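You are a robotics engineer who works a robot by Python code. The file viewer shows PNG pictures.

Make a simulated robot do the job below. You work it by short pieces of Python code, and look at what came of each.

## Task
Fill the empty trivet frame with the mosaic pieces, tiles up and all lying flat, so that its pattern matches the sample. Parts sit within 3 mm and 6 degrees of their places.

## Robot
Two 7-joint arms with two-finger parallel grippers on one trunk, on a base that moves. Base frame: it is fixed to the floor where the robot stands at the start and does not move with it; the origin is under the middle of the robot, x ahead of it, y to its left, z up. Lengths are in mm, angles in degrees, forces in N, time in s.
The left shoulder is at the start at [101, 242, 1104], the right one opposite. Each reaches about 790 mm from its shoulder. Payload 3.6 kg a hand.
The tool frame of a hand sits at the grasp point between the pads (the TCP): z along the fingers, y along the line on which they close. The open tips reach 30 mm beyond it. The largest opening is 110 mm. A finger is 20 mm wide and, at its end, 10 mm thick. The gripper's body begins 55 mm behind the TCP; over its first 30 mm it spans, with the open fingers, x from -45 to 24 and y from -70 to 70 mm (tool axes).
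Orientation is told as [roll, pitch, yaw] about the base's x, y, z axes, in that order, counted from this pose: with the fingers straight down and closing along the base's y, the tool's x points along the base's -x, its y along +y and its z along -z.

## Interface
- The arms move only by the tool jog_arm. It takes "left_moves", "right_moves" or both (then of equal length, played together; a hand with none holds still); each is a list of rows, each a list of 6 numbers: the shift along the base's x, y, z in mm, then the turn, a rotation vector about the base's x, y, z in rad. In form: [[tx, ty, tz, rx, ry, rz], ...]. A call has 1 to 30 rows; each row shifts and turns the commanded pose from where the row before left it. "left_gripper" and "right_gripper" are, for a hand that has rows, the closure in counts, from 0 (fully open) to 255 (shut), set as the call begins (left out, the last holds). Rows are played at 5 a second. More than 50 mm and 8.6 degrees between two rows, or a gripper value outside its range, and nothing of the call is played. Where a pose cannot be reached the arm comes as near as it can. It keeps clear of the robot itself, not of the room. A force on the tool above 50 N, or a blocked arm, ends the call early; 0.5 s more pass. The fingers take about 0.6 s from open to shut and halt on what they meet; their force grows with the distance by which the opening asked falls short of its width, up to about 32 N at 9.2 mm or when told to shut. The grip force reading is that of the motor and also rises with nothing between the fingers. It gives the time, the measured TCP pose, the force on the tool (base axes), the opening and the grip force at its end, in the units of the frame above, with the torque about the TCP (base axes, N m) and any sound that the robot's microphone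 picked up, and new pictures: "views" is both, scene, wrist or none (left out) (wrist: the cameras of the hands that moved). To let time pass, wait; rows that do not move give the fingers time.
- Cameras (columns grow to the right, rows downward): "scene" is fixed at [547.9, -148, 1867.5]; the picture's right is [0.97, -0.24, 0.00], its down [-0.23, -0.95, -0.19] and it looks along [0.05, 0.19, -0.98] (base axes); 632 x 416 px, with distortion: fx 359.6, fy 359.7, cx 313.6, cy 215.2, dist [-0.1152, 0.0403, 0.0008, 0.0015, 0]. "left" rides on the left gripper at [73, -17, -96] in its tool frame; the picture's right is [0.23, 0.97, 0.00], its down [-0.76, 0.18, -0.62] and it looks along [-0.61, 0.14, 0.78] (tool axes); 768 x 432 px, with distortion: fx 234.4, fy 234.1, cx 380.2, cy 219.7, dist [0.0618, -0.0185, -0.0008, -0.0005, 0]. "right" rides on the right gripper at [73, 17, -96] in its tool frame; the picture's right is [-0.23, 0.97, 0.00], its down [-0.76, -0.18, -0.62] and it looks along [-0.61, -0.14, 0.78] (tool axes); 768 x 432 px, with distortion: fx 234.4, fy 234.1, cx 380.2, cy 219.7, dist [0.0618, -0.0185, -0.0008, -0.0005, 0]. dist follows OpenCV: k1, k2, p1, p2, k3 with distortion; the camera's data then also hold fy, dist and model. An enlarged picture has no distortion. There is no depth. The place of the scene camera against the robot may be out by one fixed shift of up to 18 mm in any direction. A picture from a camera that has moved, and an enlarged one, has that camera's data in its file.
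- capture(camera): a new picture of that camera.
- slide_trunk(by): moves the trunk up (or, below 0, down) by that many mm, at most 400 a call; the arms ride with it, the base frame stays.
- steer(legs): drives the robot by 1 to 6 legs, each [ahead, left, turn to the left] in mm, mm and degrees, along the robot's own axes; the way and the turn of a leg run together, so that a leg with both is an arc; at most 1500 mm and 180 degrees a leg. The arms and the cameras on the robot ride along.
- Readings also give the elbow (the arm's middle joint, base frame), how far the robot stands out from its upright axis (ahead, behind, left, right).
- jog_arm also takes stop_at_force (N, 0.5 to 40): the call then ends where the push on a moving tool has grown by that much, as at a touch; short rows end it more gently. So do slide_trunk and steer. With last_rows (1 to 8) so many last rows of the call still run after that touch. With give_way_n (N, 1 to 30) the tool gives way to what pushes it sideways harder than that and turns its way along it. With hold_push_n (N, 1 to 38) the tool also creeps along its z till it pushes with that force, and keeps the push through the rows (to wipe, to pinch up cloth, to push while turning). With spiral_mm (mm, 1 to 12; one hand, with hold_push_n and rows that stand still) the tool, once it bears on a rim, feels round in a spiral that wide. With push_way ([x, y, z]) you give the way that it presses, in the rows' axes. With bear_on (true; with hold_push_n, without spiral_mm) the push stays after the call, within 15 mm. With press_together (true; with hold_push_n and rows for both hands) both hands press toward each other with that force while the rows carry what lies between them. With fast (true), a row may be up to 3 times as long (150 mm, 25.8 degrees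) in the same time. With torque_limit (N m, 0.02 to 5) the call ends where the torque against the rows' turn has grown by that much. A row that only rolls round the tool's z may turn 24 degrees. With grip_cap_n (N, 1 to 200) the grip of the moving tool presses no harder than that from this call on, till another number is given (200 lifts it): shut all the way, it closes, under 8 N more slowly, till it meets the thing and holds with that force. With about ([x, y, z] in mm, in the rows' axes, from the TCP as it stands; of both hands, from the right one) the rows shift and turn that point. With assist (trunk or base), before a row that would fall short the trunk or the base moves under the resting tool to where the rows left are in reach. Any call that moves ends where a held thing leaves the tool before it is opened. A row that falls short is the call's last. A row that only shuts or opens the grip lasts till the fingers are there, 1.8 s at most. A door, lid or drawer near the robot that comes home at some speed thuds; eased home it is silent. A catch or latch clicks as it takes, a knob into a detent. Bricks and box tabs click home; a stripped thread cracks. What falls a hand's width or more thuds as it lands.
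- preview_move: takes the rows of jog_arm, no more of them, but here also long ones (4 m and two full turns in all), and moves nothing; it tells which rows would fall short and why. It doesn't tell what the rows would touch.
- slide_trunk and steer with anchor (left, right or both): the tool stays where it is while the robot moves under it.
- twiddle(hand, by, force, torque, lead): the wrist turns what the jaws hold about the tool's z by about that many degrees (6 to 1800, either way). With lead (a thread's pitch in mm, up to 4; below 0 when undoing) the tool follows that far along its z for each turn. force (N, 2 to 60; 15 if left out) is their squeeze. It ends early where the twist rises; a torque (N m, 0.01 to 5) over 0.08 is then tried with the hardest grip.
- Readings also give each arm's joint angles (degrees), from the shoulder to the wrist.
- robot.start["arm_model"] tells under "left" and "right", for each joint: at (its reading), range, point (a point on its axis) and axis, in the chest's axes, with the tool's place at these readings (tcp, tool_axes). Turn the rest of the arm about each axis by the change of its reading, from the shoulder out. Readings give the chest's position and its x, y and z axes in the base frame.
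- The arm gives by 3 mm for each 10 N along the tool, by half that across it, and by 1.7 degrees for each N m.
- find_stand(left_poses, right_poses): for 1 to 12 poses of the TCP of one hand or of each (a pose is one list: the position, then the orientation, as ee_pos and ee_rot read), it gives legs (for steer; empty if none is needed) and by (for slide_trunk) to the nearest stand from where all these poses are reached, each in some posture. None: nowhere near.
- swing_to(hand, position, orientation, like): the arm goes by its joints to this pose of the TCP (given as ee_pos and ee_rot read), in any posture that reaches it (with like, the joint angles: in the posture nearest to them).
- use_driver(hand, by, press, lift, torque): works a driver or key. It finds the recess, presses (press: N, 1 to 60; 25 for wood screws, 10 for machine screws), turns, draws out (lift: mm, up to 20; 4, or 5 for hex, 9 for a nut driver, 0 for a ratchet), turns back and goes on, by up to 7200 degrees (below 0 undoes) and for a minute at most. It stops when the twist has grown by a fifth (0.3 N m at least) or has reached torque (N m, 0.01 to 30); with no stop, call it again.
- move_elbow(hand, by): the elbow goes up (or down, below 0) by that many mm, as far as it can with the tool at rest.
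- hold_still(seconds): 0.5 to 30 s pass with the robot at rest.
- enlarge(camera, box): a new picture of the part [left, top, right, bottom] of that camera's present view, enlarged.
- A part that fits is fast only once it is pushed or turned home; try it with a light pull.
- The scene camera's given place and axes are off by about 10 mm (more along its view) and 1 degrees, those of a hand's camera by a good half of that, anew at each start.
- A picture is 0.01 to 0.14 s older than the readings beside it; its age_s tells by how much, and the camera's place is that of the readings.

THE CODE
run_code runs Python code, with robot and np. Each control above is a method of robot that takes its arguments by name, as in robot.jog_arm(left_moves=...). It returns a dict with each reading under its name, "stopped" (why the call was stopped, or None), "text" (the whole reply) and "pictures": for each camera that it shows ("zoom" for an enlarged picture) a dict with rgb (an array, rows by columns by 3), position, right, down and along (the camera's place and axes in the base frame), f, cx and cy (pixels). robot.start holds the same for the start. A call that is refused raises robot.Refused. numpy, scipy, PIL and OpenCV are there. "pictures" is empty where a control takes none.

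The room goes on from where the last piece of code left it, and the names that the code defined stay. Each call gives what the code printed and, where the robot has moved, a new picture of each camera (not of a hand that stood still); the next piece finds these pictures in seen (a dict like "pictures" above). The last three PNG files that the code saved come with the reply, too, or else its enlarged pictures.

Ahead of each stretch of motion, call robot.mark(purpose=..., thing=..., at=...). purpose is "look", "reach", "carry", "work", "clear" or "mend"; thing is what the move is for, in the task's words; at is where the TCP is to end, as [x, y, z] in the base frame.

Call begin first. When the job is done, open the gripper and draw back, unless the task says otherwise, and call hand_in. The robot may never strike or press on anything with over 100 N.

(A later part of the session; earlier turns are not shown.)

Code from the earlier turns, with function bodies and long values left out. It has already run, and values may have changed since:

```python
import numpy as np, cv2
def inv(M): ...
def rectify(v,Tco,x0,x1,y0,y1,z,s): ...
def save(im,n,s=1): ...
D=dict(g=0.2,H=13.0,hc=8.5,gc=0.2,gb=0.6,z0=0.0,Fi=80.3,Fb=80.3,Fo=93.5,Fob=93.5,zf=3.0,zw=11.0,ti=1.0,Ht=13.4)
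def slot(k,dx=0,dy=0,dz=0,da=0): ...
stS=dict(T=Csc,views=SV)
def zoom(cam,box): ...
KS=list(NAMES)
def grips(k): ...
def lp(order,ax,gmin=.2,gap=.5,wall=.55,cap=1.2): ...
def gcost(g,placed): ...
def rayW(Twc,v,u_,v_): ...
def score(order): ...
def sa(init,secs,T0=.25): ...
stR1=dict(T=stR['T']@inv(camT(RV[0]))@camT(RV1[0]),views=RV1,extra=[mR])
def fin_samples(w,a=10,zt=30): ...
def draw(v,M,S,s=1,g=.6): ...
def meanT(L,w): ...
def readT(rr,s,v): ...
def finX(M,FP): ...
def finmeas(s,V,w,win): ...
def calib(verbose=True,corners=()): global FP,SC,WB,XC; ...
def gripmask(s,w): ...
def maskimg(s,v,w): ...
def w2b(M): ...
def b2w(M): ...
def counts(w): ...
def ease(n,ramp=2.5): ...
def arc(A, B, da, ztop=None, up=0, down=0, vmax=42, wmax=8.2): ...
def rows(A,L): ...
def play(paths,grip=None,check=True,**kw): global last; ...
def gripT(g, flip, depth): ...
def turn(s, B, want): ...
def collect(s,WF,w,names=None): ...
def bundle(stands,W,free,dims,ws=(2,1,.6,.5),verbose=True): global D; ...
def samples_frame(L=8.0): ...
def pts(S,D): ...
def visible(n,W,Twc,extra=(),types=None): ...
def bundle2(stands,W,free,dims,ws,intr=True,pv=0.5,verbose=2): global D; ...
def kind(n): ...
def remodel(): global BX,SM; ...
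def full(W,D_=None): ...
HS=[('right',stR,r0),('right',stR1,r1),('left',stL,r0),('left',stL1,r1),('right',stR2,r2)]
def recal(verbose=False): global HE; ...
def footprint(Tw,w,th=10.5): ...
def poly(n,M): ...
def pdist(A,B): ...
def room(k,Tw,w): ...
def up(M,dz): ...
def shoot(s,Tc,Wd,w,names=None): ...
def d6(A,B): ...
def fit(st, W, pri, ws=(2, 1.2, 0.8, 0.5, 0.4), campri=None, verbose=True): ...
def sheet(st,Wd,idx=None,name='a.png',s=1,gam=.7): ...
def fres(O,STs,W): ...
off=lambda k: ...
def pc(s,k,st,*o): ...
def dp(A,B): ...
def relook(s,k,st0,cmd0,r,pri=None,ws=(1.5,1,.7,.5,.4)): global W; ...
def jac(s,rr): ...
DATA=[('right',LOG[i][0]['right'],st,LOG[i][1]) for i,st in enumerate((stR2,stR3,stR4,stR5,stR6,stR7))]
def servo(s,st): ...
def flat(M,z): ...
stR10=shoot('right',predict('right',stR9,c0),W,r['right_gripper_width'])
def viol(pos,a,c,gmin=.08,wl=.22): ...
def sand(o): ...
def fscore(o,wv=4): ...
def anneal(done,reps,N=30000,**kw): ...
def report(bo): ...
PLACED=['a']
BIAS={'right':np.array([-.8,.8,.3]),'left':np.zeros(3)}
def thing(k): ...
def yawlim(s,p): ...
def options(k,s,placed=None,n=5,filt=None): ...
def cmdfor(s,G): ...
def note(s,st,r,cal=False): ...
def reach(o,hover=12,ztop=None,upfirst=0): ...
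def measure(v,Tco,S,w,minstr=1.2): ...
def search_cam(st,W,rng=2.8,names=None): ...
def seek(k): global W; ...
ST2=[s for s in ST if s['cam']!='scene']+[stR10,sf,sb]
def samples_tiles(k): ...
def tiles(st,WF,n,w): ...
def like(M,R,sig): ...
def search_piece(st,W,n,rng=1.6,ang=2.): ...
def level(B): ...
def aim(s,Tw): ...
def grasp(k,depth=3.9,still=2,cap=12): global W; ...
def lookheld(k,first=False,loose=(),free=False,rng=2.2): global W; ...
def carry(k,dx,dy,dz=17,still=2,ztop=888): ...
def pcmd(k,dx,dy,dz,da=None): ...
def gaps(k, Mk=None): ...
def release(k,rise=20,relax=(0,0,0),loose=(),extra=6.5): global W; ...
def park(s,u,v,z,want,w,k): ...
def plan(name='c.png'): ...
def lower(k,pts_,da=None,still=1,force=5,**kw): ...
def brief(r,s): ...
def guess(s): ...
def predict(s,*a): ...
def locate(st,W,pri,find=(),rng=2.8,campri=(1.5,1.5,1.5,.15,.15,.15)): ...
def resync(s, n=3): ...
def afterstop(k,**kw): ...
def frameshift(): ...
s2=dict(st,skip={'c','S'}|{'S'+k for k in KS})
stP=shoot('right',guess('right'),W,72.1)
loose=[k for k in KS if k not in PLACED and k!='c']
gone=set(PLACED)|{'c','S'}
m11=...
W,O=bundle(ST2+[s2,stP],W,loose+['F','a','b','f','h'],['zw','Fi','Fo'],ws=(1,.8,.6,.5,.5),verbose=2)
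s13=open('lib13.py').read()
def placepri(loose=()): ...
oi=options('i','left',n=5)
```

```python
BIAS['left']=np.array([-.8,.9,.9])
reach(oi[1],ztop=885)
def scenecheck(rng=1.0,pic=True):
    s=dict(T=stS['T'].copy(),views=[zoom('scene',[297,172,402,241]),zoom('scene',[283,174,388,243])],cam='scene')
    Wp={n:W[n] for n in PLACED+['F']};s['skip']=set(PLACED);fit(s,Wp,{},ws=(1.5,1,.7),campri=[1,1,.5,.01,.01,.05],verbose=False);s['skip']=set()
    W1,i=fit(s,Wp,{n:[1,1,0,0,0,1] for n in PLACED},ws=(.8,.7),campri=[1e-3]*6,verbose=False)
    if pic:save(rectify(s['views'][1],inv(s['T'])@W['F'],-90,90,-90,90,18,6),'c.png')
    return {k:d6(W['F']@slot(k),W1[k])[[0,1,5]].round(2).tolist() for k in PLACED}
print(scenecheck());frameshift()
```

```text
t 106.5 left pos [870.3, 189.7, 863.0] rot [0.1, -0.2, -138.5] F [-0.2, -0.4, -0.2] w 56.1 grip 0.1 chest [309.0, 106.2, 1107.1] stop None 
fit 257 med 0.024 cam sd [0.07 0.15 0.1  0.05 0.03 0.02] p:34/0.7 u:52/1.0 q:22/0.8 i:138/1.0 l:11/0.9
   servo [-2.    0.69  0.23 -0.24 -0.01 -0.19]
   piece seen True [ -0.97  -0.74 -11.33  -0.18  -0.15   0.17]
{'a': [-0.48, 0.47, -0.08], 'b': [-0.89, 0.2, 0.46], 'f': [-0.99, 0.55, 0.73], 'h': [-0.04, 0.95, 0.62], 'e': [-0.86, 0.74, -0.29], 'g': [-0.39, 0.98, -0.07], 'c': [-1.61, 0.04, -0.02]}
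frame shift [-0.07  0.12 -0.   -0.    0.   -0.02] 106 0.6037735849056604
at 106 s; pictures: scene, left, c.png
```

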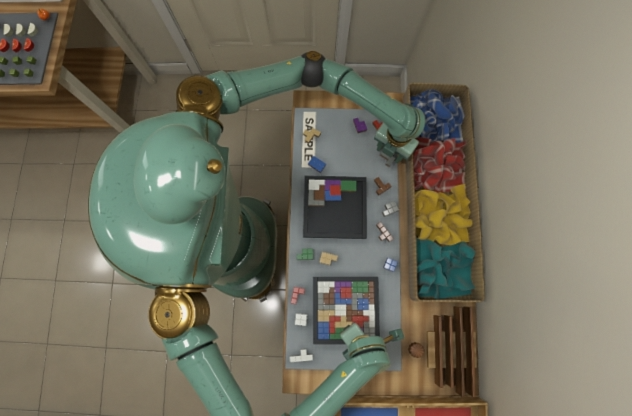

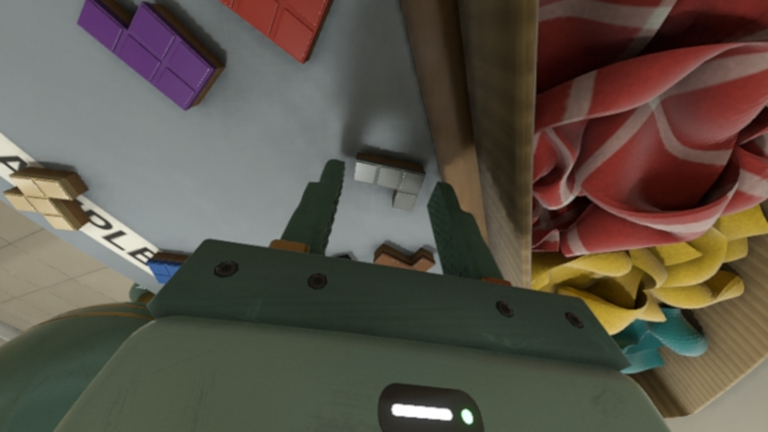

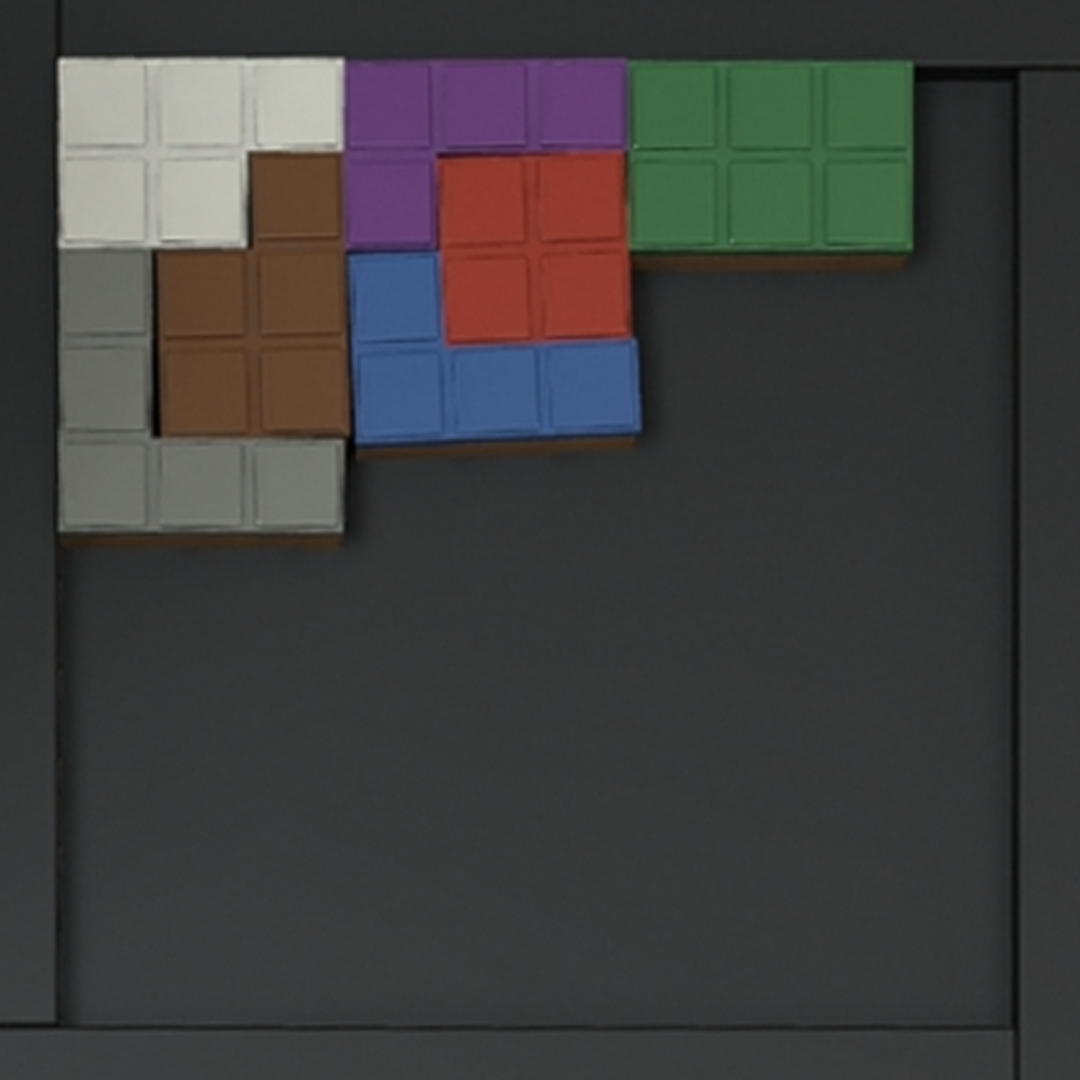

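```python
def scenecheck(find=(),update=(),pic=True):
    s=dict(T=stS['T'].copy(),views=[zoom('scene',[297,172,402,241]),zoom('scene',[283,174,388,243])],cam='scene')
    Wp={n:W[n] for n in PLACED+['F']};s['skip']=set(PLACED);fit(s,Wp,{},ws=(1.5,1,.7),campri=[1,1,.5,.01,.01,.05],verbose=False);s['skip']=set()
    for n in find:Wp[n]=search_piece(s,{n:Wp[n]},n,1.5,2.5)
    W1,i=fit(s,Wp,{n:[.3,.3,0,0,0,.5] for n in PLACED},ws=(.5,.5),campri=[1e-3]*6,verbose=False)
    for n in update:W[n]=W1[n]
    if pic:
        im=rectify(s['views'][1],inv(s['T'])@W['F'],-90,90,-90,90,18,6)
        for k in PLACED:
            for p in poly(k,inv(W['F'])@W1[k]):cv2.circle(im,tuple(np.round((p*[6,-6]+539.5)*16).astype(int).tolist()),20,(255,255,0),-1,cv2.LINE_AA,4)
        save(im,'c.png')
    return {k:d6(W['F']@slot(k),W1[k])[[0,1,5]].round(2).tolist() for k in PLACED}
print(scenecheck('befh','befh'))
st=grasp('i',depth=3.7,still=1)
st=carry('i',2.2,-1.8,still=0);print(gaps('i'));sheet(st,W,[0,1],'b.png')
```

```text
{'a': [-0.47, 0.51, -0.11], 'b': [-0.76, 0.23, 0.24], 'f': [-1.02, 0.45, 2.53], 'h': [0.54, 0.45, 2.59], 'e': [0.29, 0.85, 0.56], 'g': [-0.4, 1.06, -0.13], 'c': [-1.61, 0.06, -0.01]}
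t 107.4 left pos [872.6, 190.2, 847.0] rot [0.1, -0.2, -138.5] F [0.6, 0.6, -0.5] w 56.1 grip 0.1 chest [309.1, 106.1, 1107.1] stop None 
fit 223 med 0.024 cam sd [0.08 0.14 0.11 0.06 0.04 0.03] p:17/0.7 u:52/1.0 q:22/0.9 i:132/1.0
   servo [-1.11  0.83  0.01 -0.2   0.04 -0.38]
   grasp error [ 0.76  0.53  0.22 -0.13 -0.17  0.19]
t 108.9 left pos [871.4, 190.4, 848.4] rot [0.3, 0.1, -138.2] F [0.29, 0.03, 0.14] w 47.1 grip 9.7 chest [309.2, 106.1, 1107.1] stop None 
fit 205 med 0.024 cam sd [0.09 0.14 0.15 0.06 0.04 0.03] p:19/0.7 u:51/1.0 q:22/0.9 i:113/1.0
   servo [-1.63  0.76  0.58 -0.24 -0.2  -0.11]
   held [ 0.73 -0.37  3.35 -0.31 -0.01 -0.16] [0.11 0.12 0.   0.   0.   0.1 ]
t 113.5 left pos [698.9, 86.1, 871.0] rot [0.0, 0.2, -14.5] F [0.2, 0.4, -0.4] w 47.1 grip 9.8 chest [309.3, 106.0, 1106.6] stop None 
fit 472 med 0.032 cam sd [0.06 0.09 0.04 0.03 0.01 0.01] c:10/1.0 p:35/0.7 s:54/1.0 b:33/1.0 u:56/1.0 h:79/0.9 e:26/0.5 n:34/1.0 g:17/0.8 f:44/1.0 a:24/1.0 F:38/1.0
   servo [-1.79 -0.5   1.22  0.1   0.16 -0.04]
   i at [ 1.47 -3.59 17.28 -0.26  0.19 -0.04] slip [0.06 0.   0.   0.   0.01 0.02] 113 0.96
{'Wf': 2.26, 'Wh': 0.89, 'Nc': 4.16}
at 114 s; pictures: scene, left, c.png, b.png
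```

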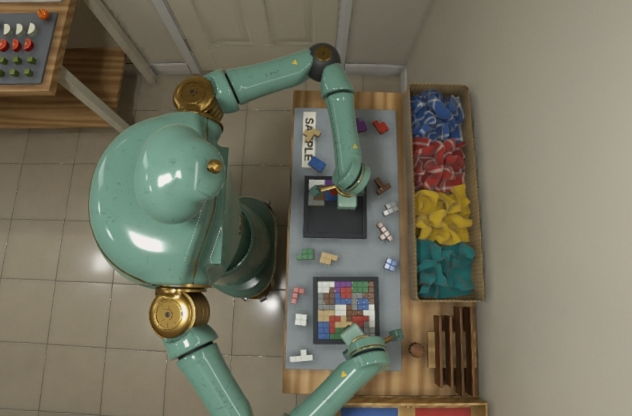

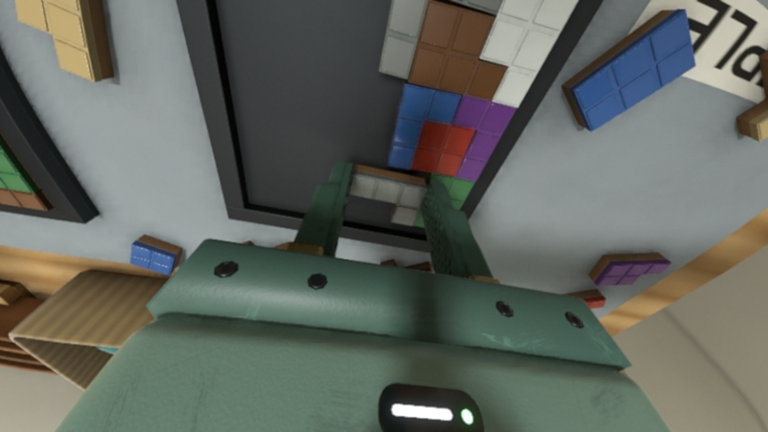

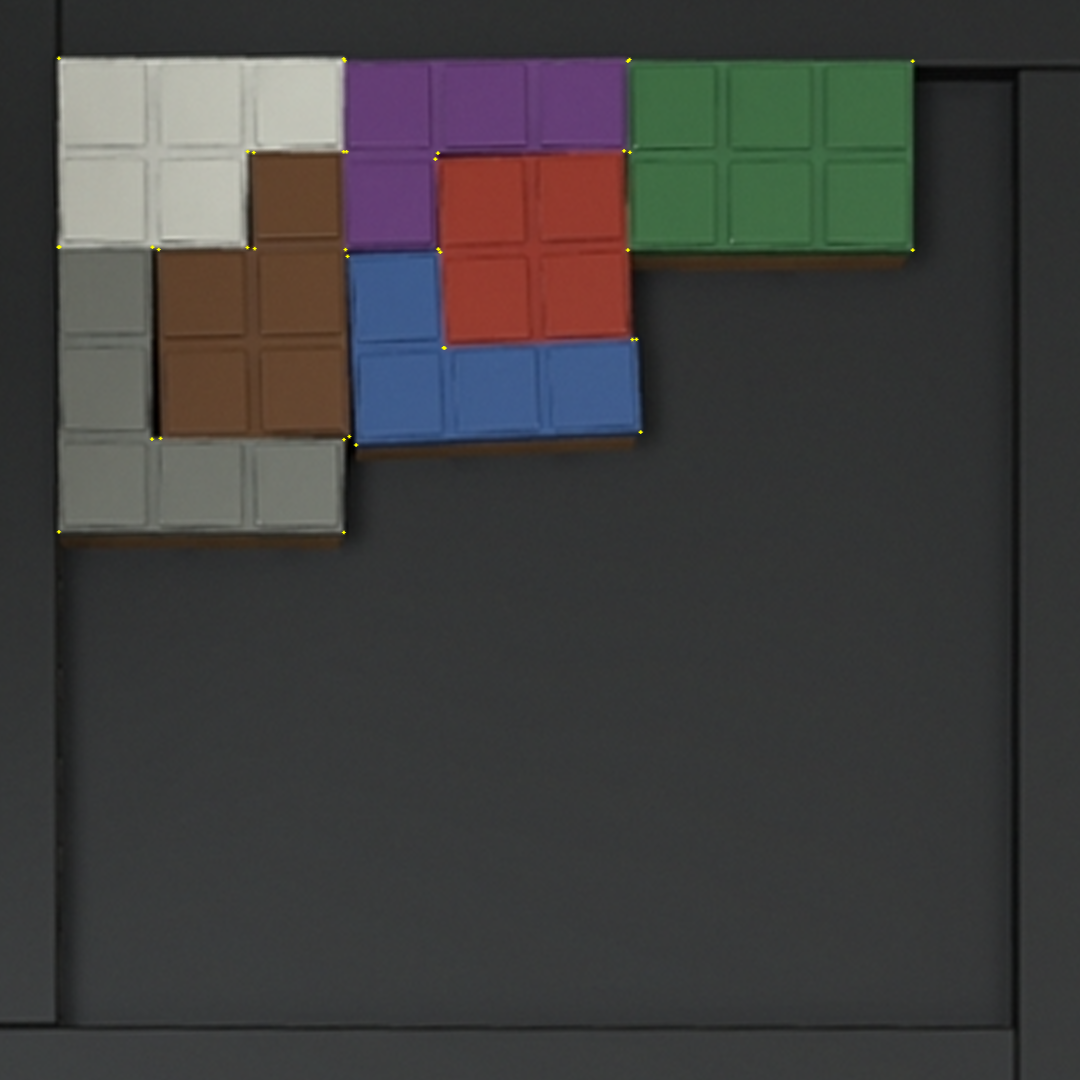

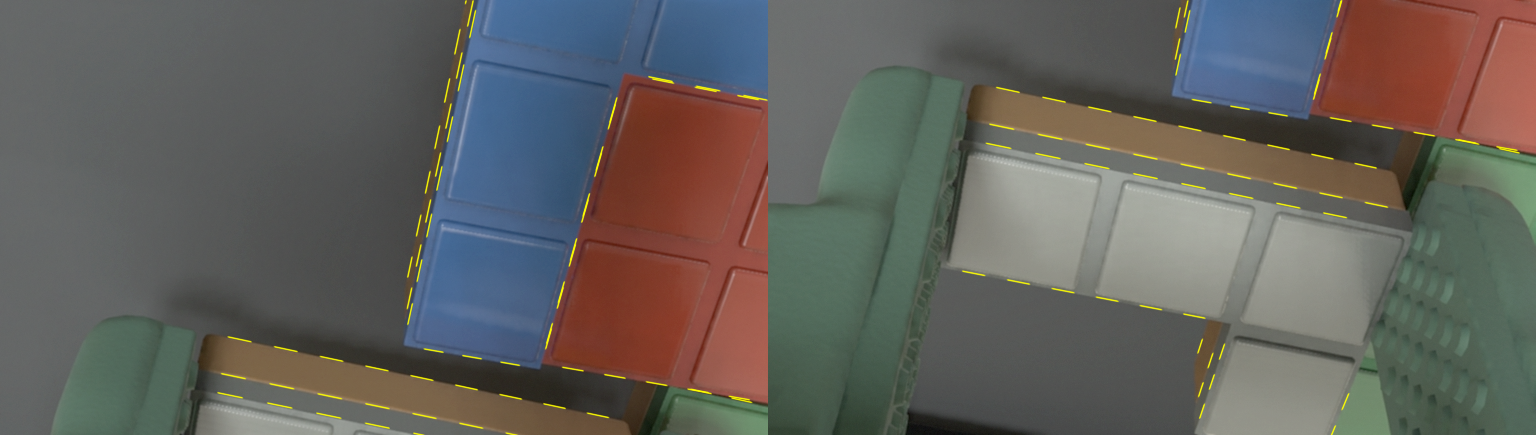

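```python
for n,o in dict(f=(-1.2,.7,.5),h=(-1.0,1.0,.5),e=(-.5,1.1,0)).items():W[n]=W['F']@slot(n,o[0],o[1],0,o[2])
st=lower('i',[(2.3,-3,15),(2.3,-2.4,11),(2.0,-1.5,6.5),(.8,-.8,4.4),(-.5,-.4,4.2),(-1.7,.1,4.1)],force=4,loose=['e','f','h'])
```

```text
t 115.3 left pos [698.7, 90.9, 857.4] rot [0.2, 0.0, -14.8] F [1.0, -0.6, 3.1] w 47.1 grip 9.6 chest [309.2, 106.1, 1106.6] stop None 
fit 382 med 0.026 cam sd [0.06 0.09 0.04 0.03 0.02 0.02] c:12/0.2 p:14/0.9 s:56/1.0 b:30/0.7 u:44/0.9 h:69/0.9 e:28/0.8 n:32/1.0 g:16/1.0 f:34/1.0 a:21/1.0 F:21/1.0
   servo [-0.93  0.35  1.24  0.23 -0.01 -0.15]
   i at [-0.98  1.23  4.18 -0.09  0.05 -0.15] slip [ 0.1   0.02 -0.    0.    0.01 -0.05] 77 0.92
      e [-0.26  0.91 -0.    0.    0.    0.94]
      f [-1.23  0.5  -0.    0.    0.    1.93]
      h [-0.72  0.73 -0.    0.    0.    1.17]
   miss [0.72 1.13 0.08] {'Wf': 0.24, 'Wh': -0.02, 'Nc': -0.66}
at 115 s; pictures: scene, left, a.png
```

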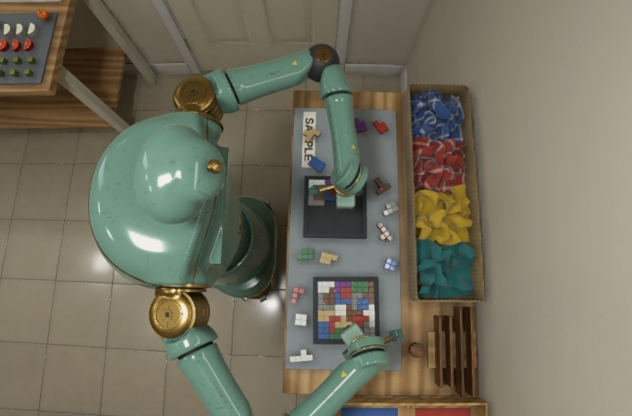

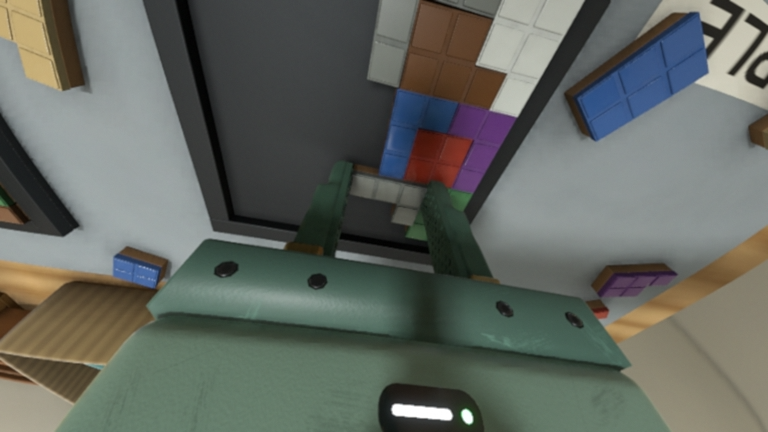

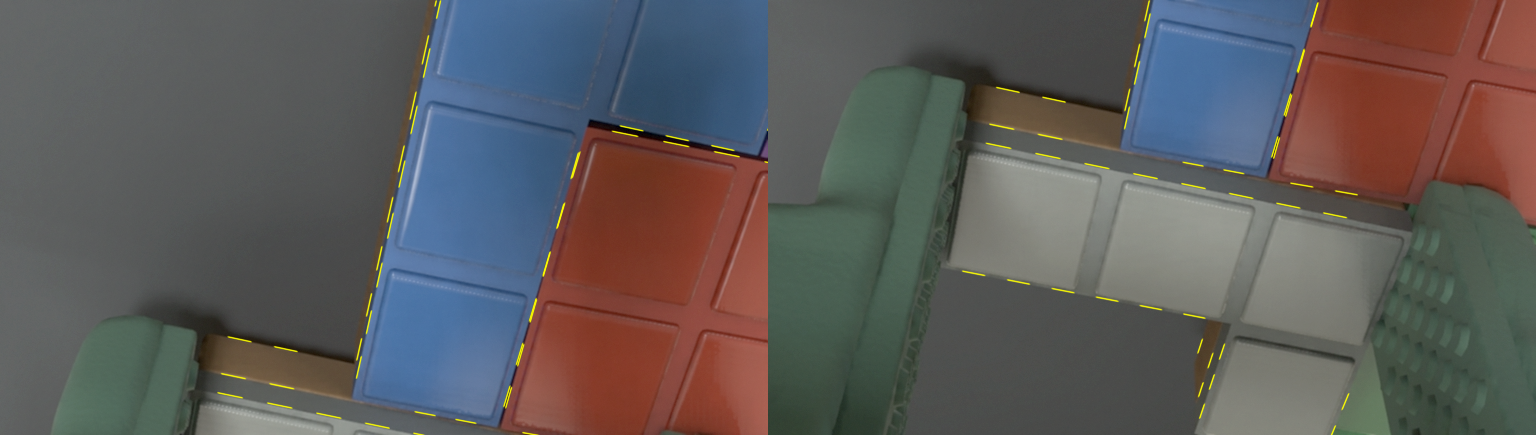

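```python
W['c']=W['F']@slot('c',-1.6,.6)
st=lower('i',[(-1.3,1.0,4.8),(-1.9,1.0,4.8)],still=2,force=5,loose=['e','f','h'])
```

```text
t 116.3 left pos [698.5, 91.0, 857.3] rot [0.2, 0.0, -14.8] F [0.82, -0.23, 1.35] w 47.1 grip 9.1 chest [309.2, 106.1, 1106.6] stop None 
fit 376 med 0.026 cam sd [0.06 0.09 0.05 0.03 0.02 0.02] c:12/0.7 p:14/0.9 s:54/1.0 b:29/1.0 u:44/0.9 h:69/0.9 e:28/0.8 n:32/1.0 g:14/1.0 f:34/1.0 a:20/1.0 F:20/1.0
   servo [-0.18  0.42  0.58  0.24 -0.02 -0.18]
   i at [-1.19  1.27  4.14 -0.08  0.05 -0.18] slip [ 0.1   0.02 -0.    0.    0.01 -0.05] 77 0.95
      e [-0.4   0.97 -0.    0.    0.    0.56]
      f [-1.28  0.52 -0.    0.    0.    1.8 ]
      h [-0.9   0.78 -0.    0.    0.    0.99]
   miss [ 0.71  0.27 -0.66] {'Wf': 0.12, 'Wh': -0.02, 'Nc': -0.23}
at 116 s; pictures: scene, a.png
```

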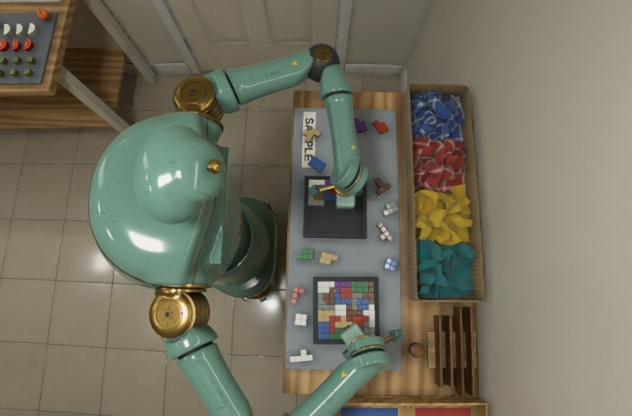

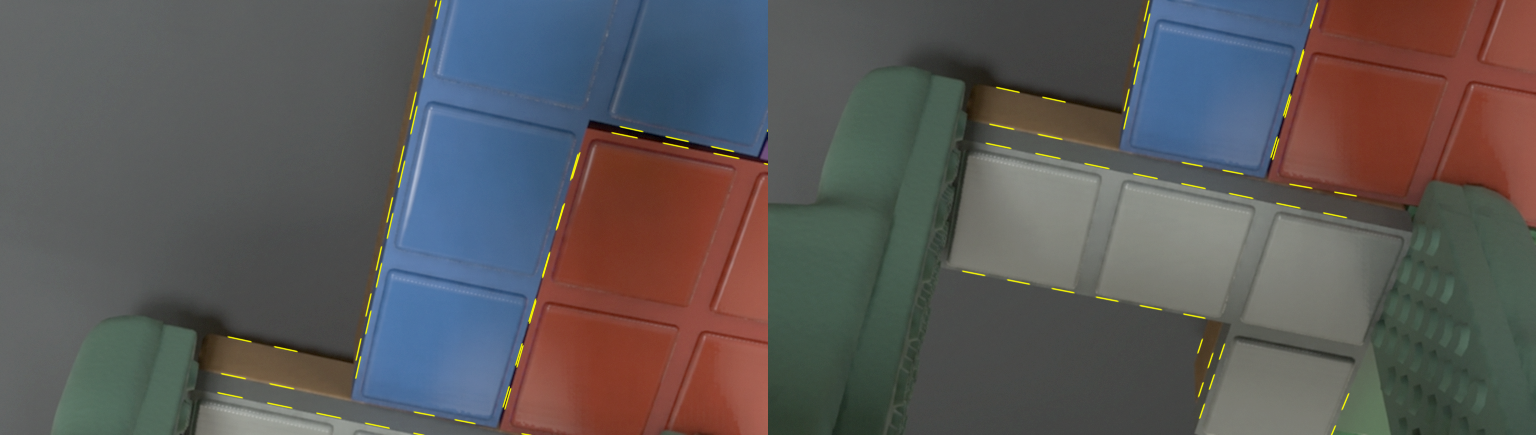

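```python
st=release('i',rise=14,relax=(0,0,.5),loose=['e','f','h']);sheet(st,W,[0,1],'a.png')
od=options('d','right',n=3);orr=options('r','left',PLACED+list('djm'),n=5);orr2=options('r','right',PLACED+list('djm'),n=5);ou=options('u','left',PLACED+list('djmr'),n=3)
```

```text
t 117.9 left pos [697.5, 91.4, 871.5] rot [0.1, 0.0, -14.8] F [0.9, 0.7, 0.4] w 54.1 grip 0.0 chest [309.2, 106.1, 1106.6] stop None 
fit 576 med 0.025 cam sd [0.06 0.1  0.04 0.03 0.01 0.01] c:51/1.0 p:43/0.8 s:55/1.0 b:33/1.0 u:55/1.0 h:53/1.0 e:28/0.7 i:97/1.0 n:35/1.0 g:14/1.0 f:47/0.9 a:21/1.0 F:24/1.0
   servo [-0.63 -0.07  0.58  0.22  0.01 -0.18]
  laid i [-1.5   1.13 -0.    0.    0.   -0.04] flatness [-0.    0.1  -0.1   0.35  0.24  0.13] {'Wf': -0.05, 'Wh': -0.09, 'Nc': -0.1}
      e [-0.67  1.01 -0.    0.    0.    0.58]
      f [-1.35  0.55 -0.    0.    0.    1.5 ]
      h [-1.08  0.79 -0.    0.    0.    0.83]
d right limits [-322.   22.] [-308.   36.]
  0 cost 0.77 ax 1 c [1.2 1.6] w 64 ov 16 drop False sym 0 pick -142 place -180 room (15.9, 'F')
  1 cost 1.07 ax 0 c [  3.2 -27.4] w 16 ov 13 drop False sym 0 pick -52 place -90 room (31.4, 'j')
  2 cost 1.08 ax 0 c [  3.2 -27.4] w 16 ov 13 drop False sym 0 pick -232 place -270 room (31.4, 'j')
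r left limits [-262.   82.] [-287.   57.]
  0 cost 0.35 ax 0 c [1.6 0.2] w 32 ov 20 drop False sym 0 pick 24 place -90 room (20.4, 'l')
  1 cost 0.68 ax 0 c [1.6 0.2] w 32 ov 20 drop False sym 0 pick -155 place -270 room (20.4, 'l')
  2 cost 0.99 ax 1 c [-10.4   3.2] w 48 ov 14 drop False sym 0 pick -65 place -180 room (5.4, 'd')
  3 cost 2.62 ax 1 c [-2.4  3.2] w 48 ov 14 drop True sym 0 pick -65 place -180 room (11.9, 'd')
  4 cost 4.52 ax 1 c [14.6 -4.8] w 32 ov 13 drop True sym 0 pick -65 place -180 room (27.4, 'l')
r right limits [-334.   10.] [-304.   40.]
  0 cost 0.32 ax 0 c [1.6 0.2] w 32 ov 20 drop False sym 0 pick -155 place -270 room (20.4, 'l')
  1 cost 1.02 ax 1 c [-10.4   3.2] w 48 ov 14 drop False sym 0 pick -65 place -180 room (5.4, 'd')
  2 cost 2.65 ax 1 c [-2.4  3.2] w 48 ov 14 drop True sym 0 pick -65 place -180 room (11.9, 'd')
  3 cost 4.55 ax 1 c [14.6 -4.8] w 32 ov 13 drop True sym 0 pick -65 place -180 room (27.4, 'l')
  4 cost 7.56 ax 0 c [-6.4 24.2] w 16 ov 13 drop True sym 0 pick -155 place -270 room (10.4, 'd')
u left limits [-249.   95.] [-294.   50.]
  0 cost 0.37 ax 1 c [-0.2  1.6] w 32 ov 20 drop False sym 0 pick -72 place 0 room (8.7, 'q')
  1 cost 1.06 ax 1 c [-24.2  -6.4] w 16 ov 13 drop False sym 0 pick -72 place 0 room (28.7, 'q')
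  2 cost 2.76 ax 0 c [-3.2 -8.4] w 48 ov 16 drop True sym 0 pick -162 place -90 room (44.4, 'q')
at 118 s; pictures: scene, left, a.png
```

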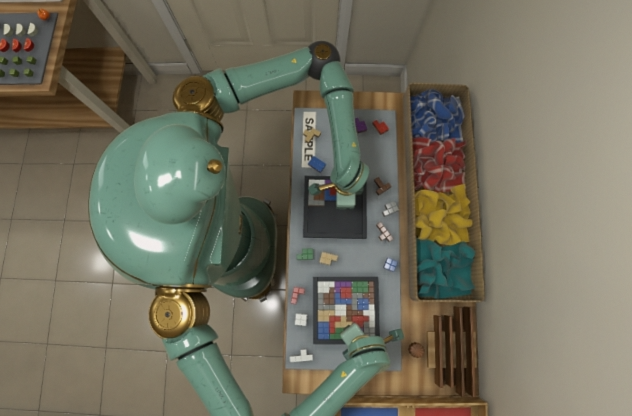

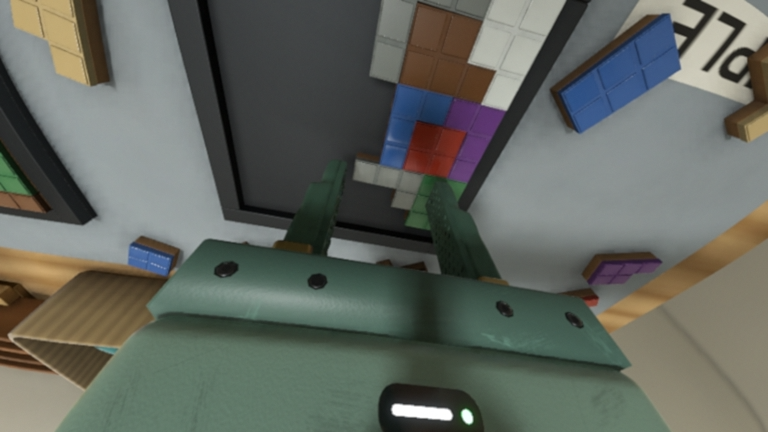

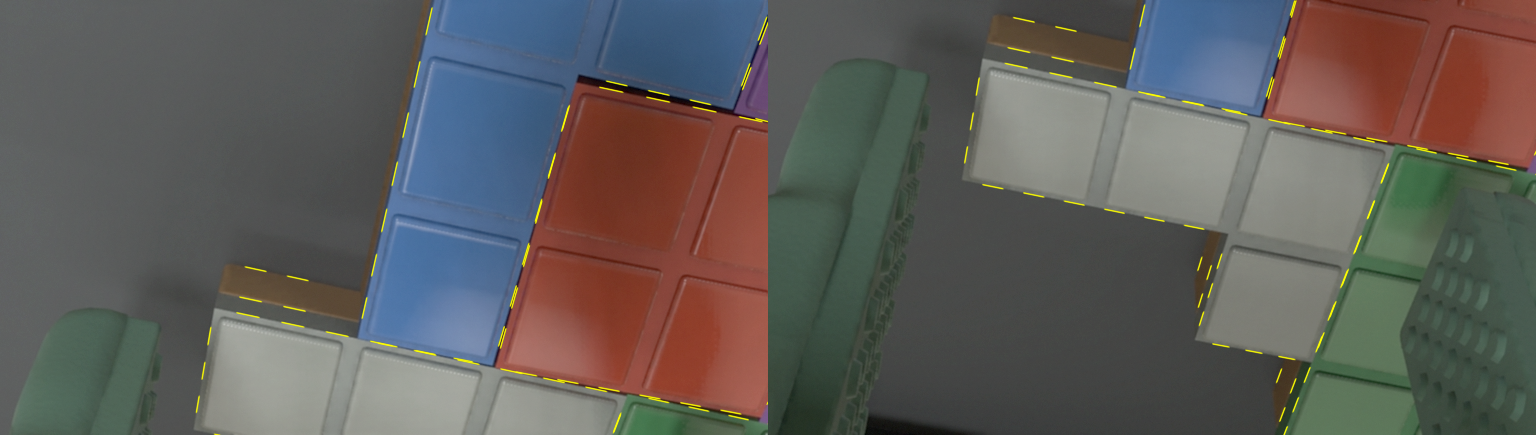

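```python
park('left',700,520,905,24,40,'i')
BIAS['right']=np.array([-1.2,1.0,-.2])
reach(od[0],ztop=890);print(scenecheck())
st=grasp('d',depth=3.4,still=1)
st=carry('d',-.3,-1.5,still=0,ztop=882);print(gaps('d'));sheet(st,W,[0,1],'b.png')
```

```text
t 119.9 left pos [807.0, 325.7, 904.1] rot [0.1, 0.1, 9.2] F [-1.2, -0.4, -0.5] w 41.9 grip 0.0 chest [309.2, 106.2, 1106.7] stop None 
t 122.8 right pos [793.9, -36.6, 867.0] rot [0.2, -0.2, -157.4] F [-0.1, -0.4, -0.6] w 72.1 grip 0.0 chest [309.3, 106.4, 1106.7] stop None 
fit 488 med 0.046 cam sd [0.08 0.1  0.07 0.03 0.02 0.02] c:49/0.6 p:3/0.0 s:42/0.7 b:28/0.7 h:13/0.7 e:3/0.7 i:35/0.9 l:51/0.9 r:43/0.9 d:155/0.9 j:13/1.0 f:22/0.9 a:9/1.0 F:22/1.0
   servo [-1.35  1.89  1.61 -0.2  -0.05 -0.01]
   piece seen True [  0.11  -1.01 -13.81  -0.2   -0.03   0.01]
{'a': [-0.38, 0.46, -0.01], 'b': [-1.06, 0.34, 0.08], 'f': [-1.29, 0.44, 1.42], 'h': [-1.05, 0.7, 0.87], 'e': [-0.66, 0.89, 0.56], 'g': [-0.21, 0.99, -0.11], 'c': [-1.76, 0.52, -0.17], 'i': [-1.37, 1.1, -0.08]}
t 123.7 right pos [795.2, -38.1, 848.4] rot [0.2, -0.2, -157.5] F [0.7, 0.1, -0.1] w 72.1 grip 0.0 chest [309.3, 106.3, 1106.7] stop None 
fit 430 med 0.049 cam sd [0.07 0.1  0.07 0.03 0.02 0.02] c:46/0.5 s:38/0.5 b:18/0.8 h:3/0.3 i:37/0.8 l:53/0.9 r:47/1.0 d:149/1.0 j:9/0.7 f:14/0.9 F:16/1.0
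   servo [-1.62  0.6   0.91 -0.24 -0.06 -0.04]
   grasp error [-0.7   1.12  0.7  -0.24 -0.04  0.02]
t 125.5 right pos [795.4, -37.6, 848.8] rot [-0.2, 0.0, -157.5] F [1.1, 0.2, 1.2] w 63.2 grip 9.4 chest [309.4, 106.5, 1106.7] stop None 
fit 432 med 0.037 cam sd [0.07 0.09 0.06 0.03 0.02 0.01] c:46/0.6 s:39/0.6 b:18/0.8 h:4/0.2 i:42/0.7 l:53/0.9 r:54/0.9 d:135/1.0 j:12/1.0 f:14/0.9 F:15/1.0
   servo [-1.16  1.1   0.55  0.12  0.06 -0.05]
   held [-0.6   0.01  3.75  0.13 -0.01  0.19] [0.05 0.06 0.   0.   0.   0.06]
t 128.8 right pos [751.6, 101.4, 872.0] rot [0.1, -0.4, 165.0] F [0.6, -0.8, -0.4] w 63.2 grip 9.9 chest [309.2, 106.5, 1106.7] stop None 
fit 339 med 0.041 cam sd [0.08 0.17 0.05 0.05 0.02 0.01] c:27/0.9 b:18/0.9 u:45/0.7 q:44/0.6 h:18/0.9 i:33/1.0 l:41/1.0 r:4/1.0 n:29/0.9 f:19/0.9 F:47/0.7
   servo [-1.25  1.95  1.11 -0.03  0.21 -0.01]
   d at [-0.72 -0.75 18.32 -0.22  0.19 -0.01] slip [ 0.    0.03 -0.01  0.   -0.02 -0.01] 135 1.0
{'Wc': 1.47, 'Wi': 1.33, 'E#': 1.23, 'N#': 1.27, 'Nc': 1.72}
at 129 s; pictures: scene, right, left, c.png, b.png
```

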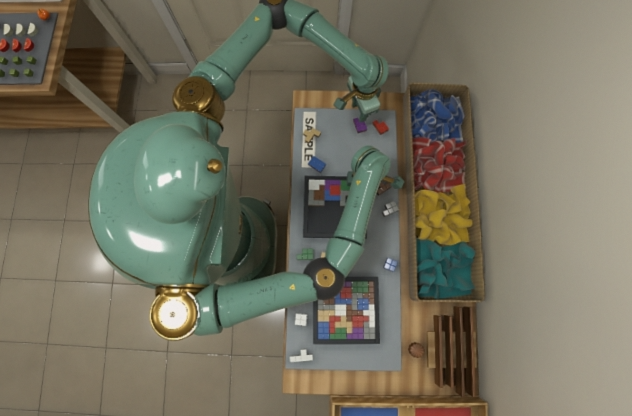

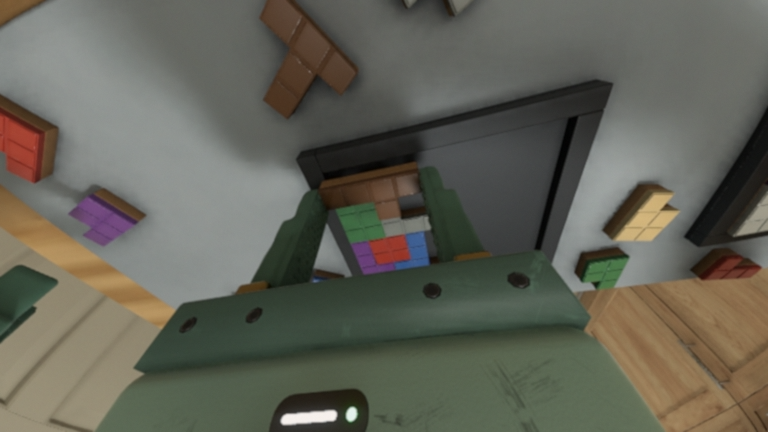

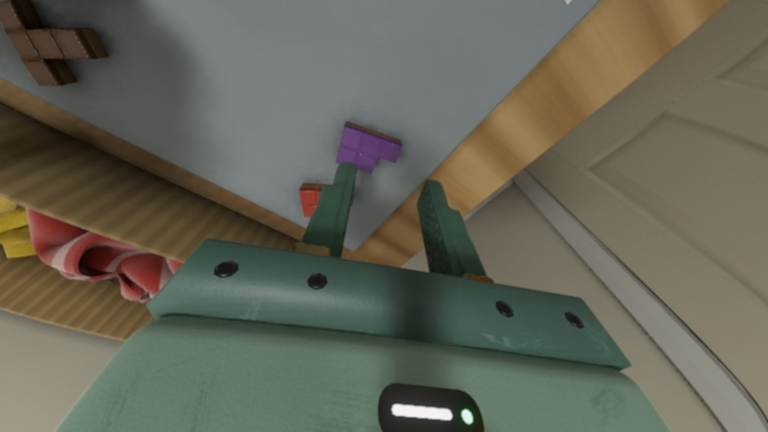

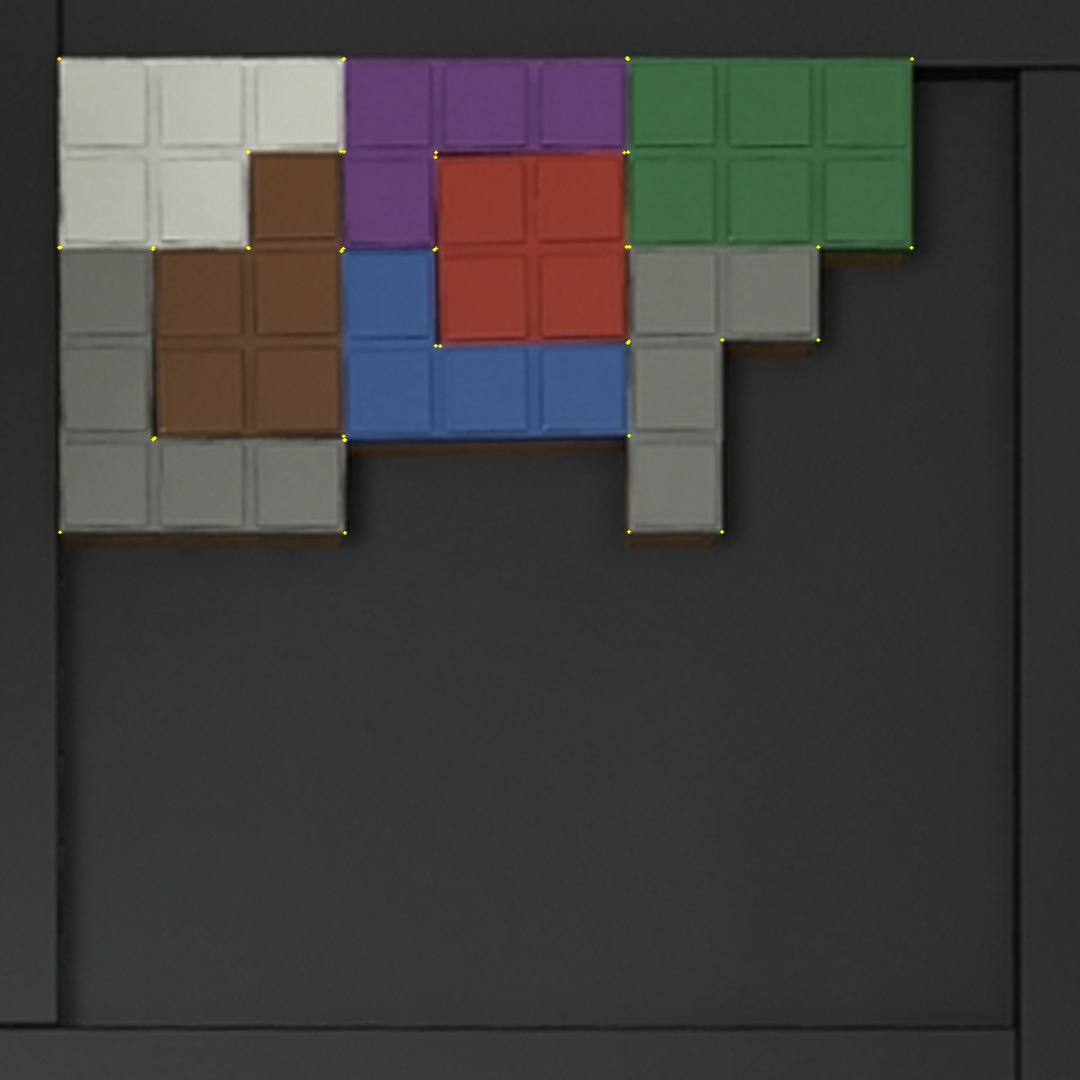

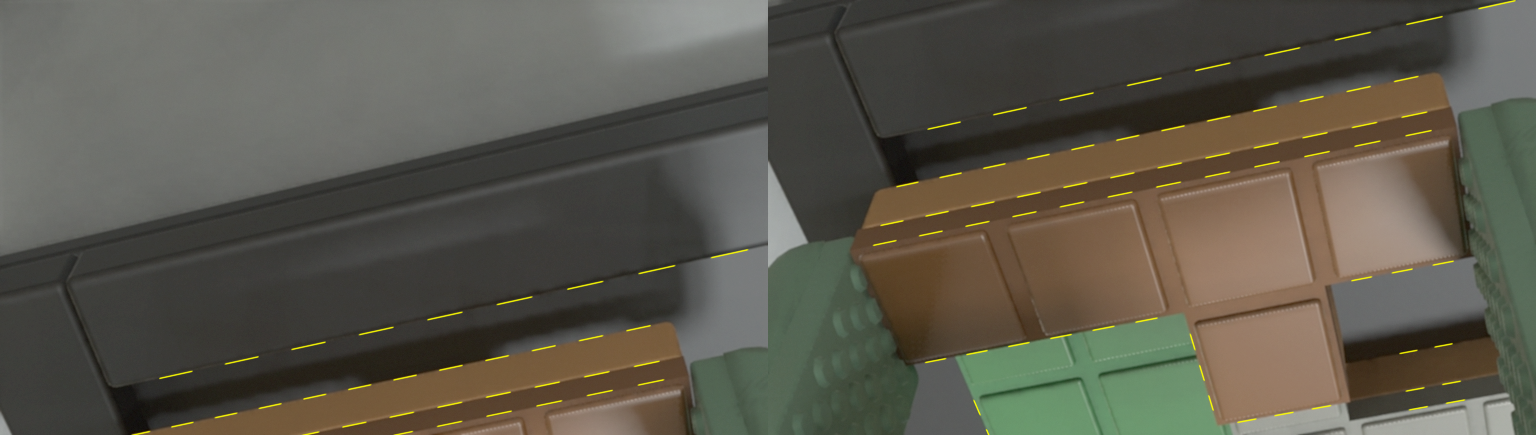

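```python
st=lower('d',[(-.7,-.75,15),(-.7,-.75,11),(-.7,-.75,7),(-.1,-.1,4),(.45,.5,1.6),(.45,.5,0)],force=4.5)
```

```text
t 130.5 right pos [752.0, 100.5, 857.8] rot [-0.2, -0.2, 165.1] F [-1.5, -0.3, 0.8] w 63.2 grip 9.3 chest [309.7, 105.6, 1106.1] stop stopped in row 6 (right hand): the force on the tool changed by as much as was asked; the commanded pose now lies on the row's line, as far along as the tool got 
fit 293 med 0.044 cam sd [0.08 0.16 0.05 0.05 0.02 0.02] c:47/1.0 b:6/1.0 u:42/0.7 q:36/0.6 h:6/1.0 i:43/1.0 l:52/1.0 r:4/1.0 n:21/0.7 f:11/0.9 F:21/1.0
   servo [-1.71  1.38  5.69  0.17 -0.12 -0.05]
   d at [ 0.33  0.02  4.6   0.07 -0.09 -0.05] slip [-0.02  0.03 -0.01  0.   -0.02  0.  ] 102 1.0
   miss [-0.12 -0.48  4.6 ] {'Wc': 2.55, 'Wi': 2.38, 'E#': 0.16, 'N#': 0.49, 'Nc': 0.92}
at 130 s; pictures: scene, right, a.png
```

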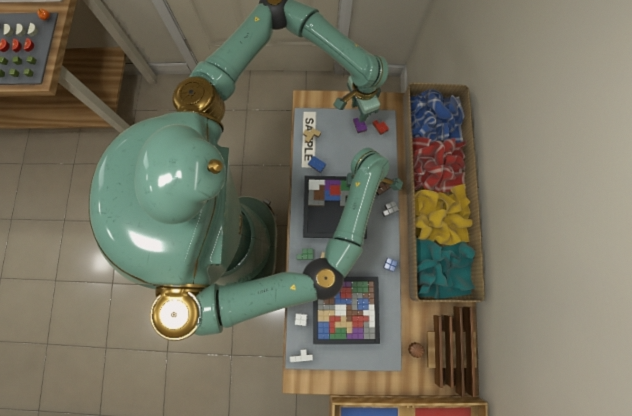

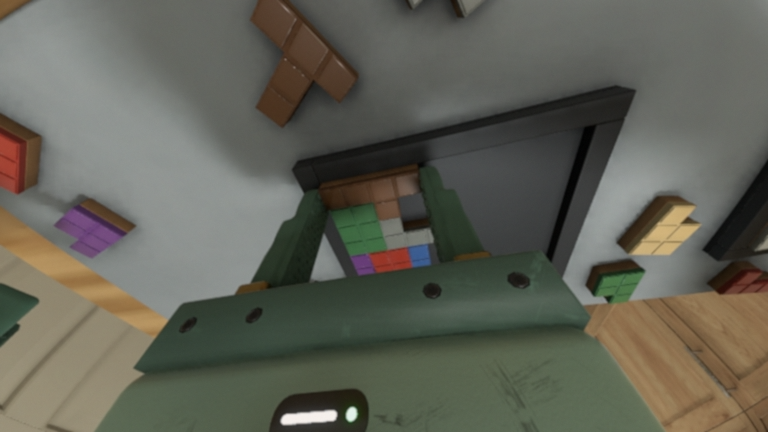

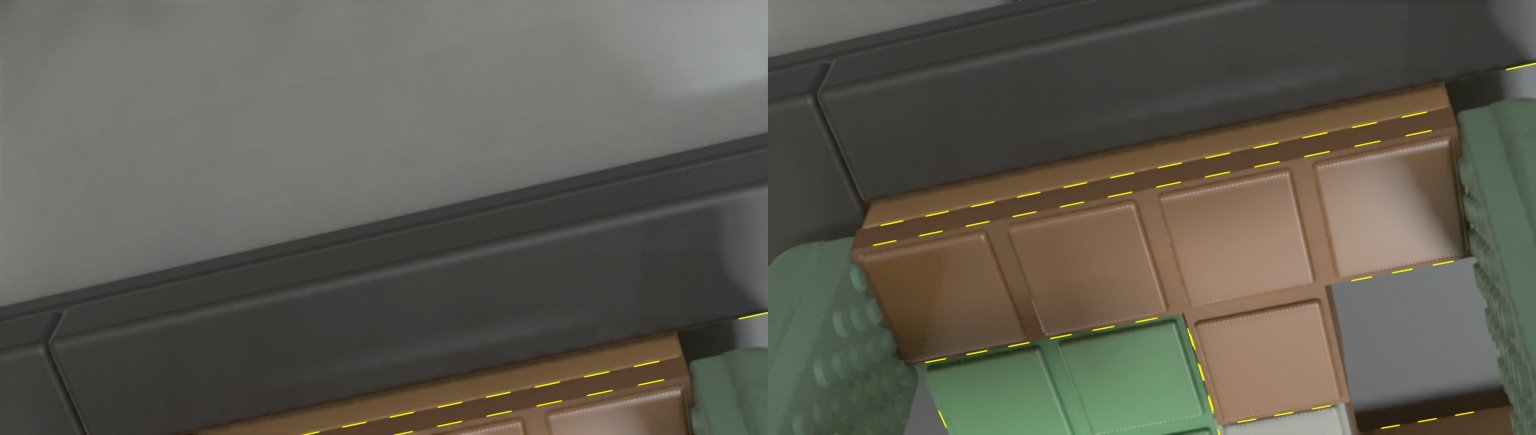

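```python
import inspect
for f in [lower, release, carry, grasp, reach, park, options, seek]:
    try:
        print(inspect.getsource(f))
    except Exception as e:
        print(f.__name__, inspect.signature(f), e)
print(off('d'), gaps('d'))
print(PLACED)
```

```text
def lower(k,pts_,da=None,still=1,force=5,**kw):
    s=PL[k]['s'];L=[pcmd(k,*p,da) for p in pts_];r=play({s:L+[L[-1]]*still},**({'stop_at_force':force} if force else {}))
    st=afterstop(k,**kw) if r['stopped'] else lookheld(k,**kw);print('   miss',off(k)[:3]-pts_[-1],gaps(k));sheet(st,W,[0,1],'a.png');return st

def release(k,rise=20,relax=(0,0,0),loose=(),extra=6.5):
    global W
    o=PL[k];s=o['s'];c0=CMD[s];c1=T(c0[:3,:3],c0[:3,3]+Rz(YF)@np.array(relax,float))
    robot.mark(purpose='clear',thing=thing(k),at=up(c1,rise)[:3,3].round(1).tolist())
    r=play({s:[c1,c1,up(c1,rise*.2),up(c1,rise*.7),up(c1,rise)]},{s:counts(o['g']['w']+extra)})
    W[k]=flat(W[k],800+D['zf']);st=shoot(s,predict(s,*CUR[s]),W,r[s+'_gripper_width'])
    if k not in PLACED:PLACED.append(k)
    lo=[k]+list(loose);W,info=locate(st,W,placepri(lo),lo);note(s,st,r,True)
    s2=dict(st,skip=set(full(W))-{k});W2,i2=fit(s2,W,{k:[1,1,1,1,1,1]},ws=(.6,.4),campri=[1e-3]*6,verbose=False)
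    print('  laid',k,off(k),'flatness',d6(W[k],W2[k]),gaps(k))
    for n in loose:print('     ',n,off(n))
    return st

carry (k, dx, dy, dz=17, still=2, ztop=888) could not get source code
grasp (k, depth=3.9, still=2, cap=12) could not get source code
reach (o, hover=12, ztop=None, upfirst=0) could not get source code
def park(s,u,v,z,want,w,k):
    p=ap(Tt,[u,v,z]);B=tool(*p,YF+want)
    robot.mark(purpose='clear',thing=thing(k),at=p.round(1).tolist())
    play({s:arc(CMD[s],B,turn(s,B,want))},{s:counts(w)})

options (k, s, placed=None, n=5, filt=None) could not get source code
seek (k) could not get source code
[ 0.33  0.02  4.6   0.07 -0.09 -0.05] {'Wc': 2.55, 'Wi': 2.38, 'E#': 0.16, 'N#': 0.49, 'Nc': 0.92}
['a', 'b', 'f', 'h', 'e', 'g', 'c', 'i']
at 130 s; pictures: none, as the robot has not moved
```

```python
robot.mark(purpose='carry',thing=thing('d'),at=pcmd('d',0,.25,0,None)[:3,3].round(1).tolist())
st=lower('d',[(-.2,.1,2.5),(0,.25,-.2)],force=4)
print(off('d'))
```

```text
t 131.6 right pos [752.1, 100.7, 857.9] rot [-0.2, -0.2, 165.1] F [-2.4, 0.9, -0.2] w 63.2 grip 9.4 chest [309.7, 105.5, 1106.1] stop stopped in row 3 (right hand): the force on the tool changed by as much as was asked; the commanded pose now lies on the row's line, as far along as the tool got 
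fit 277 med 0.037 cam sd [0.08 0.16 0.05 0.05 0.02 0.02] c:36/0.9 b:6/1.0 u:42/0.7 q:36/0.6 h:6/1.0 i:41/1.0 l:47/1.0 r:4/1.0 n:23/0.8 f:11/0.9 F:21/1.0
   servo [-0.84  0.98  4.63 -0.03  0.02  0.  ]
   d at [ 0.35  0.29  4.63  0.03 -0.07 -0.05] slip [-0.02  0.05 -0.01  0.   -0.02  0.01] 102 0.99
   miss [0.35 0.04 4.83] {'Wc': 2.58, 'Wi': 2.4, 'E#': 0.14, 'N#': 0.22, 'Nc': 0.67}
[ 0.35  0.29  4.63  0.03 -0.07 -0.05]
at 132 s; pictures: scene, a.png
```

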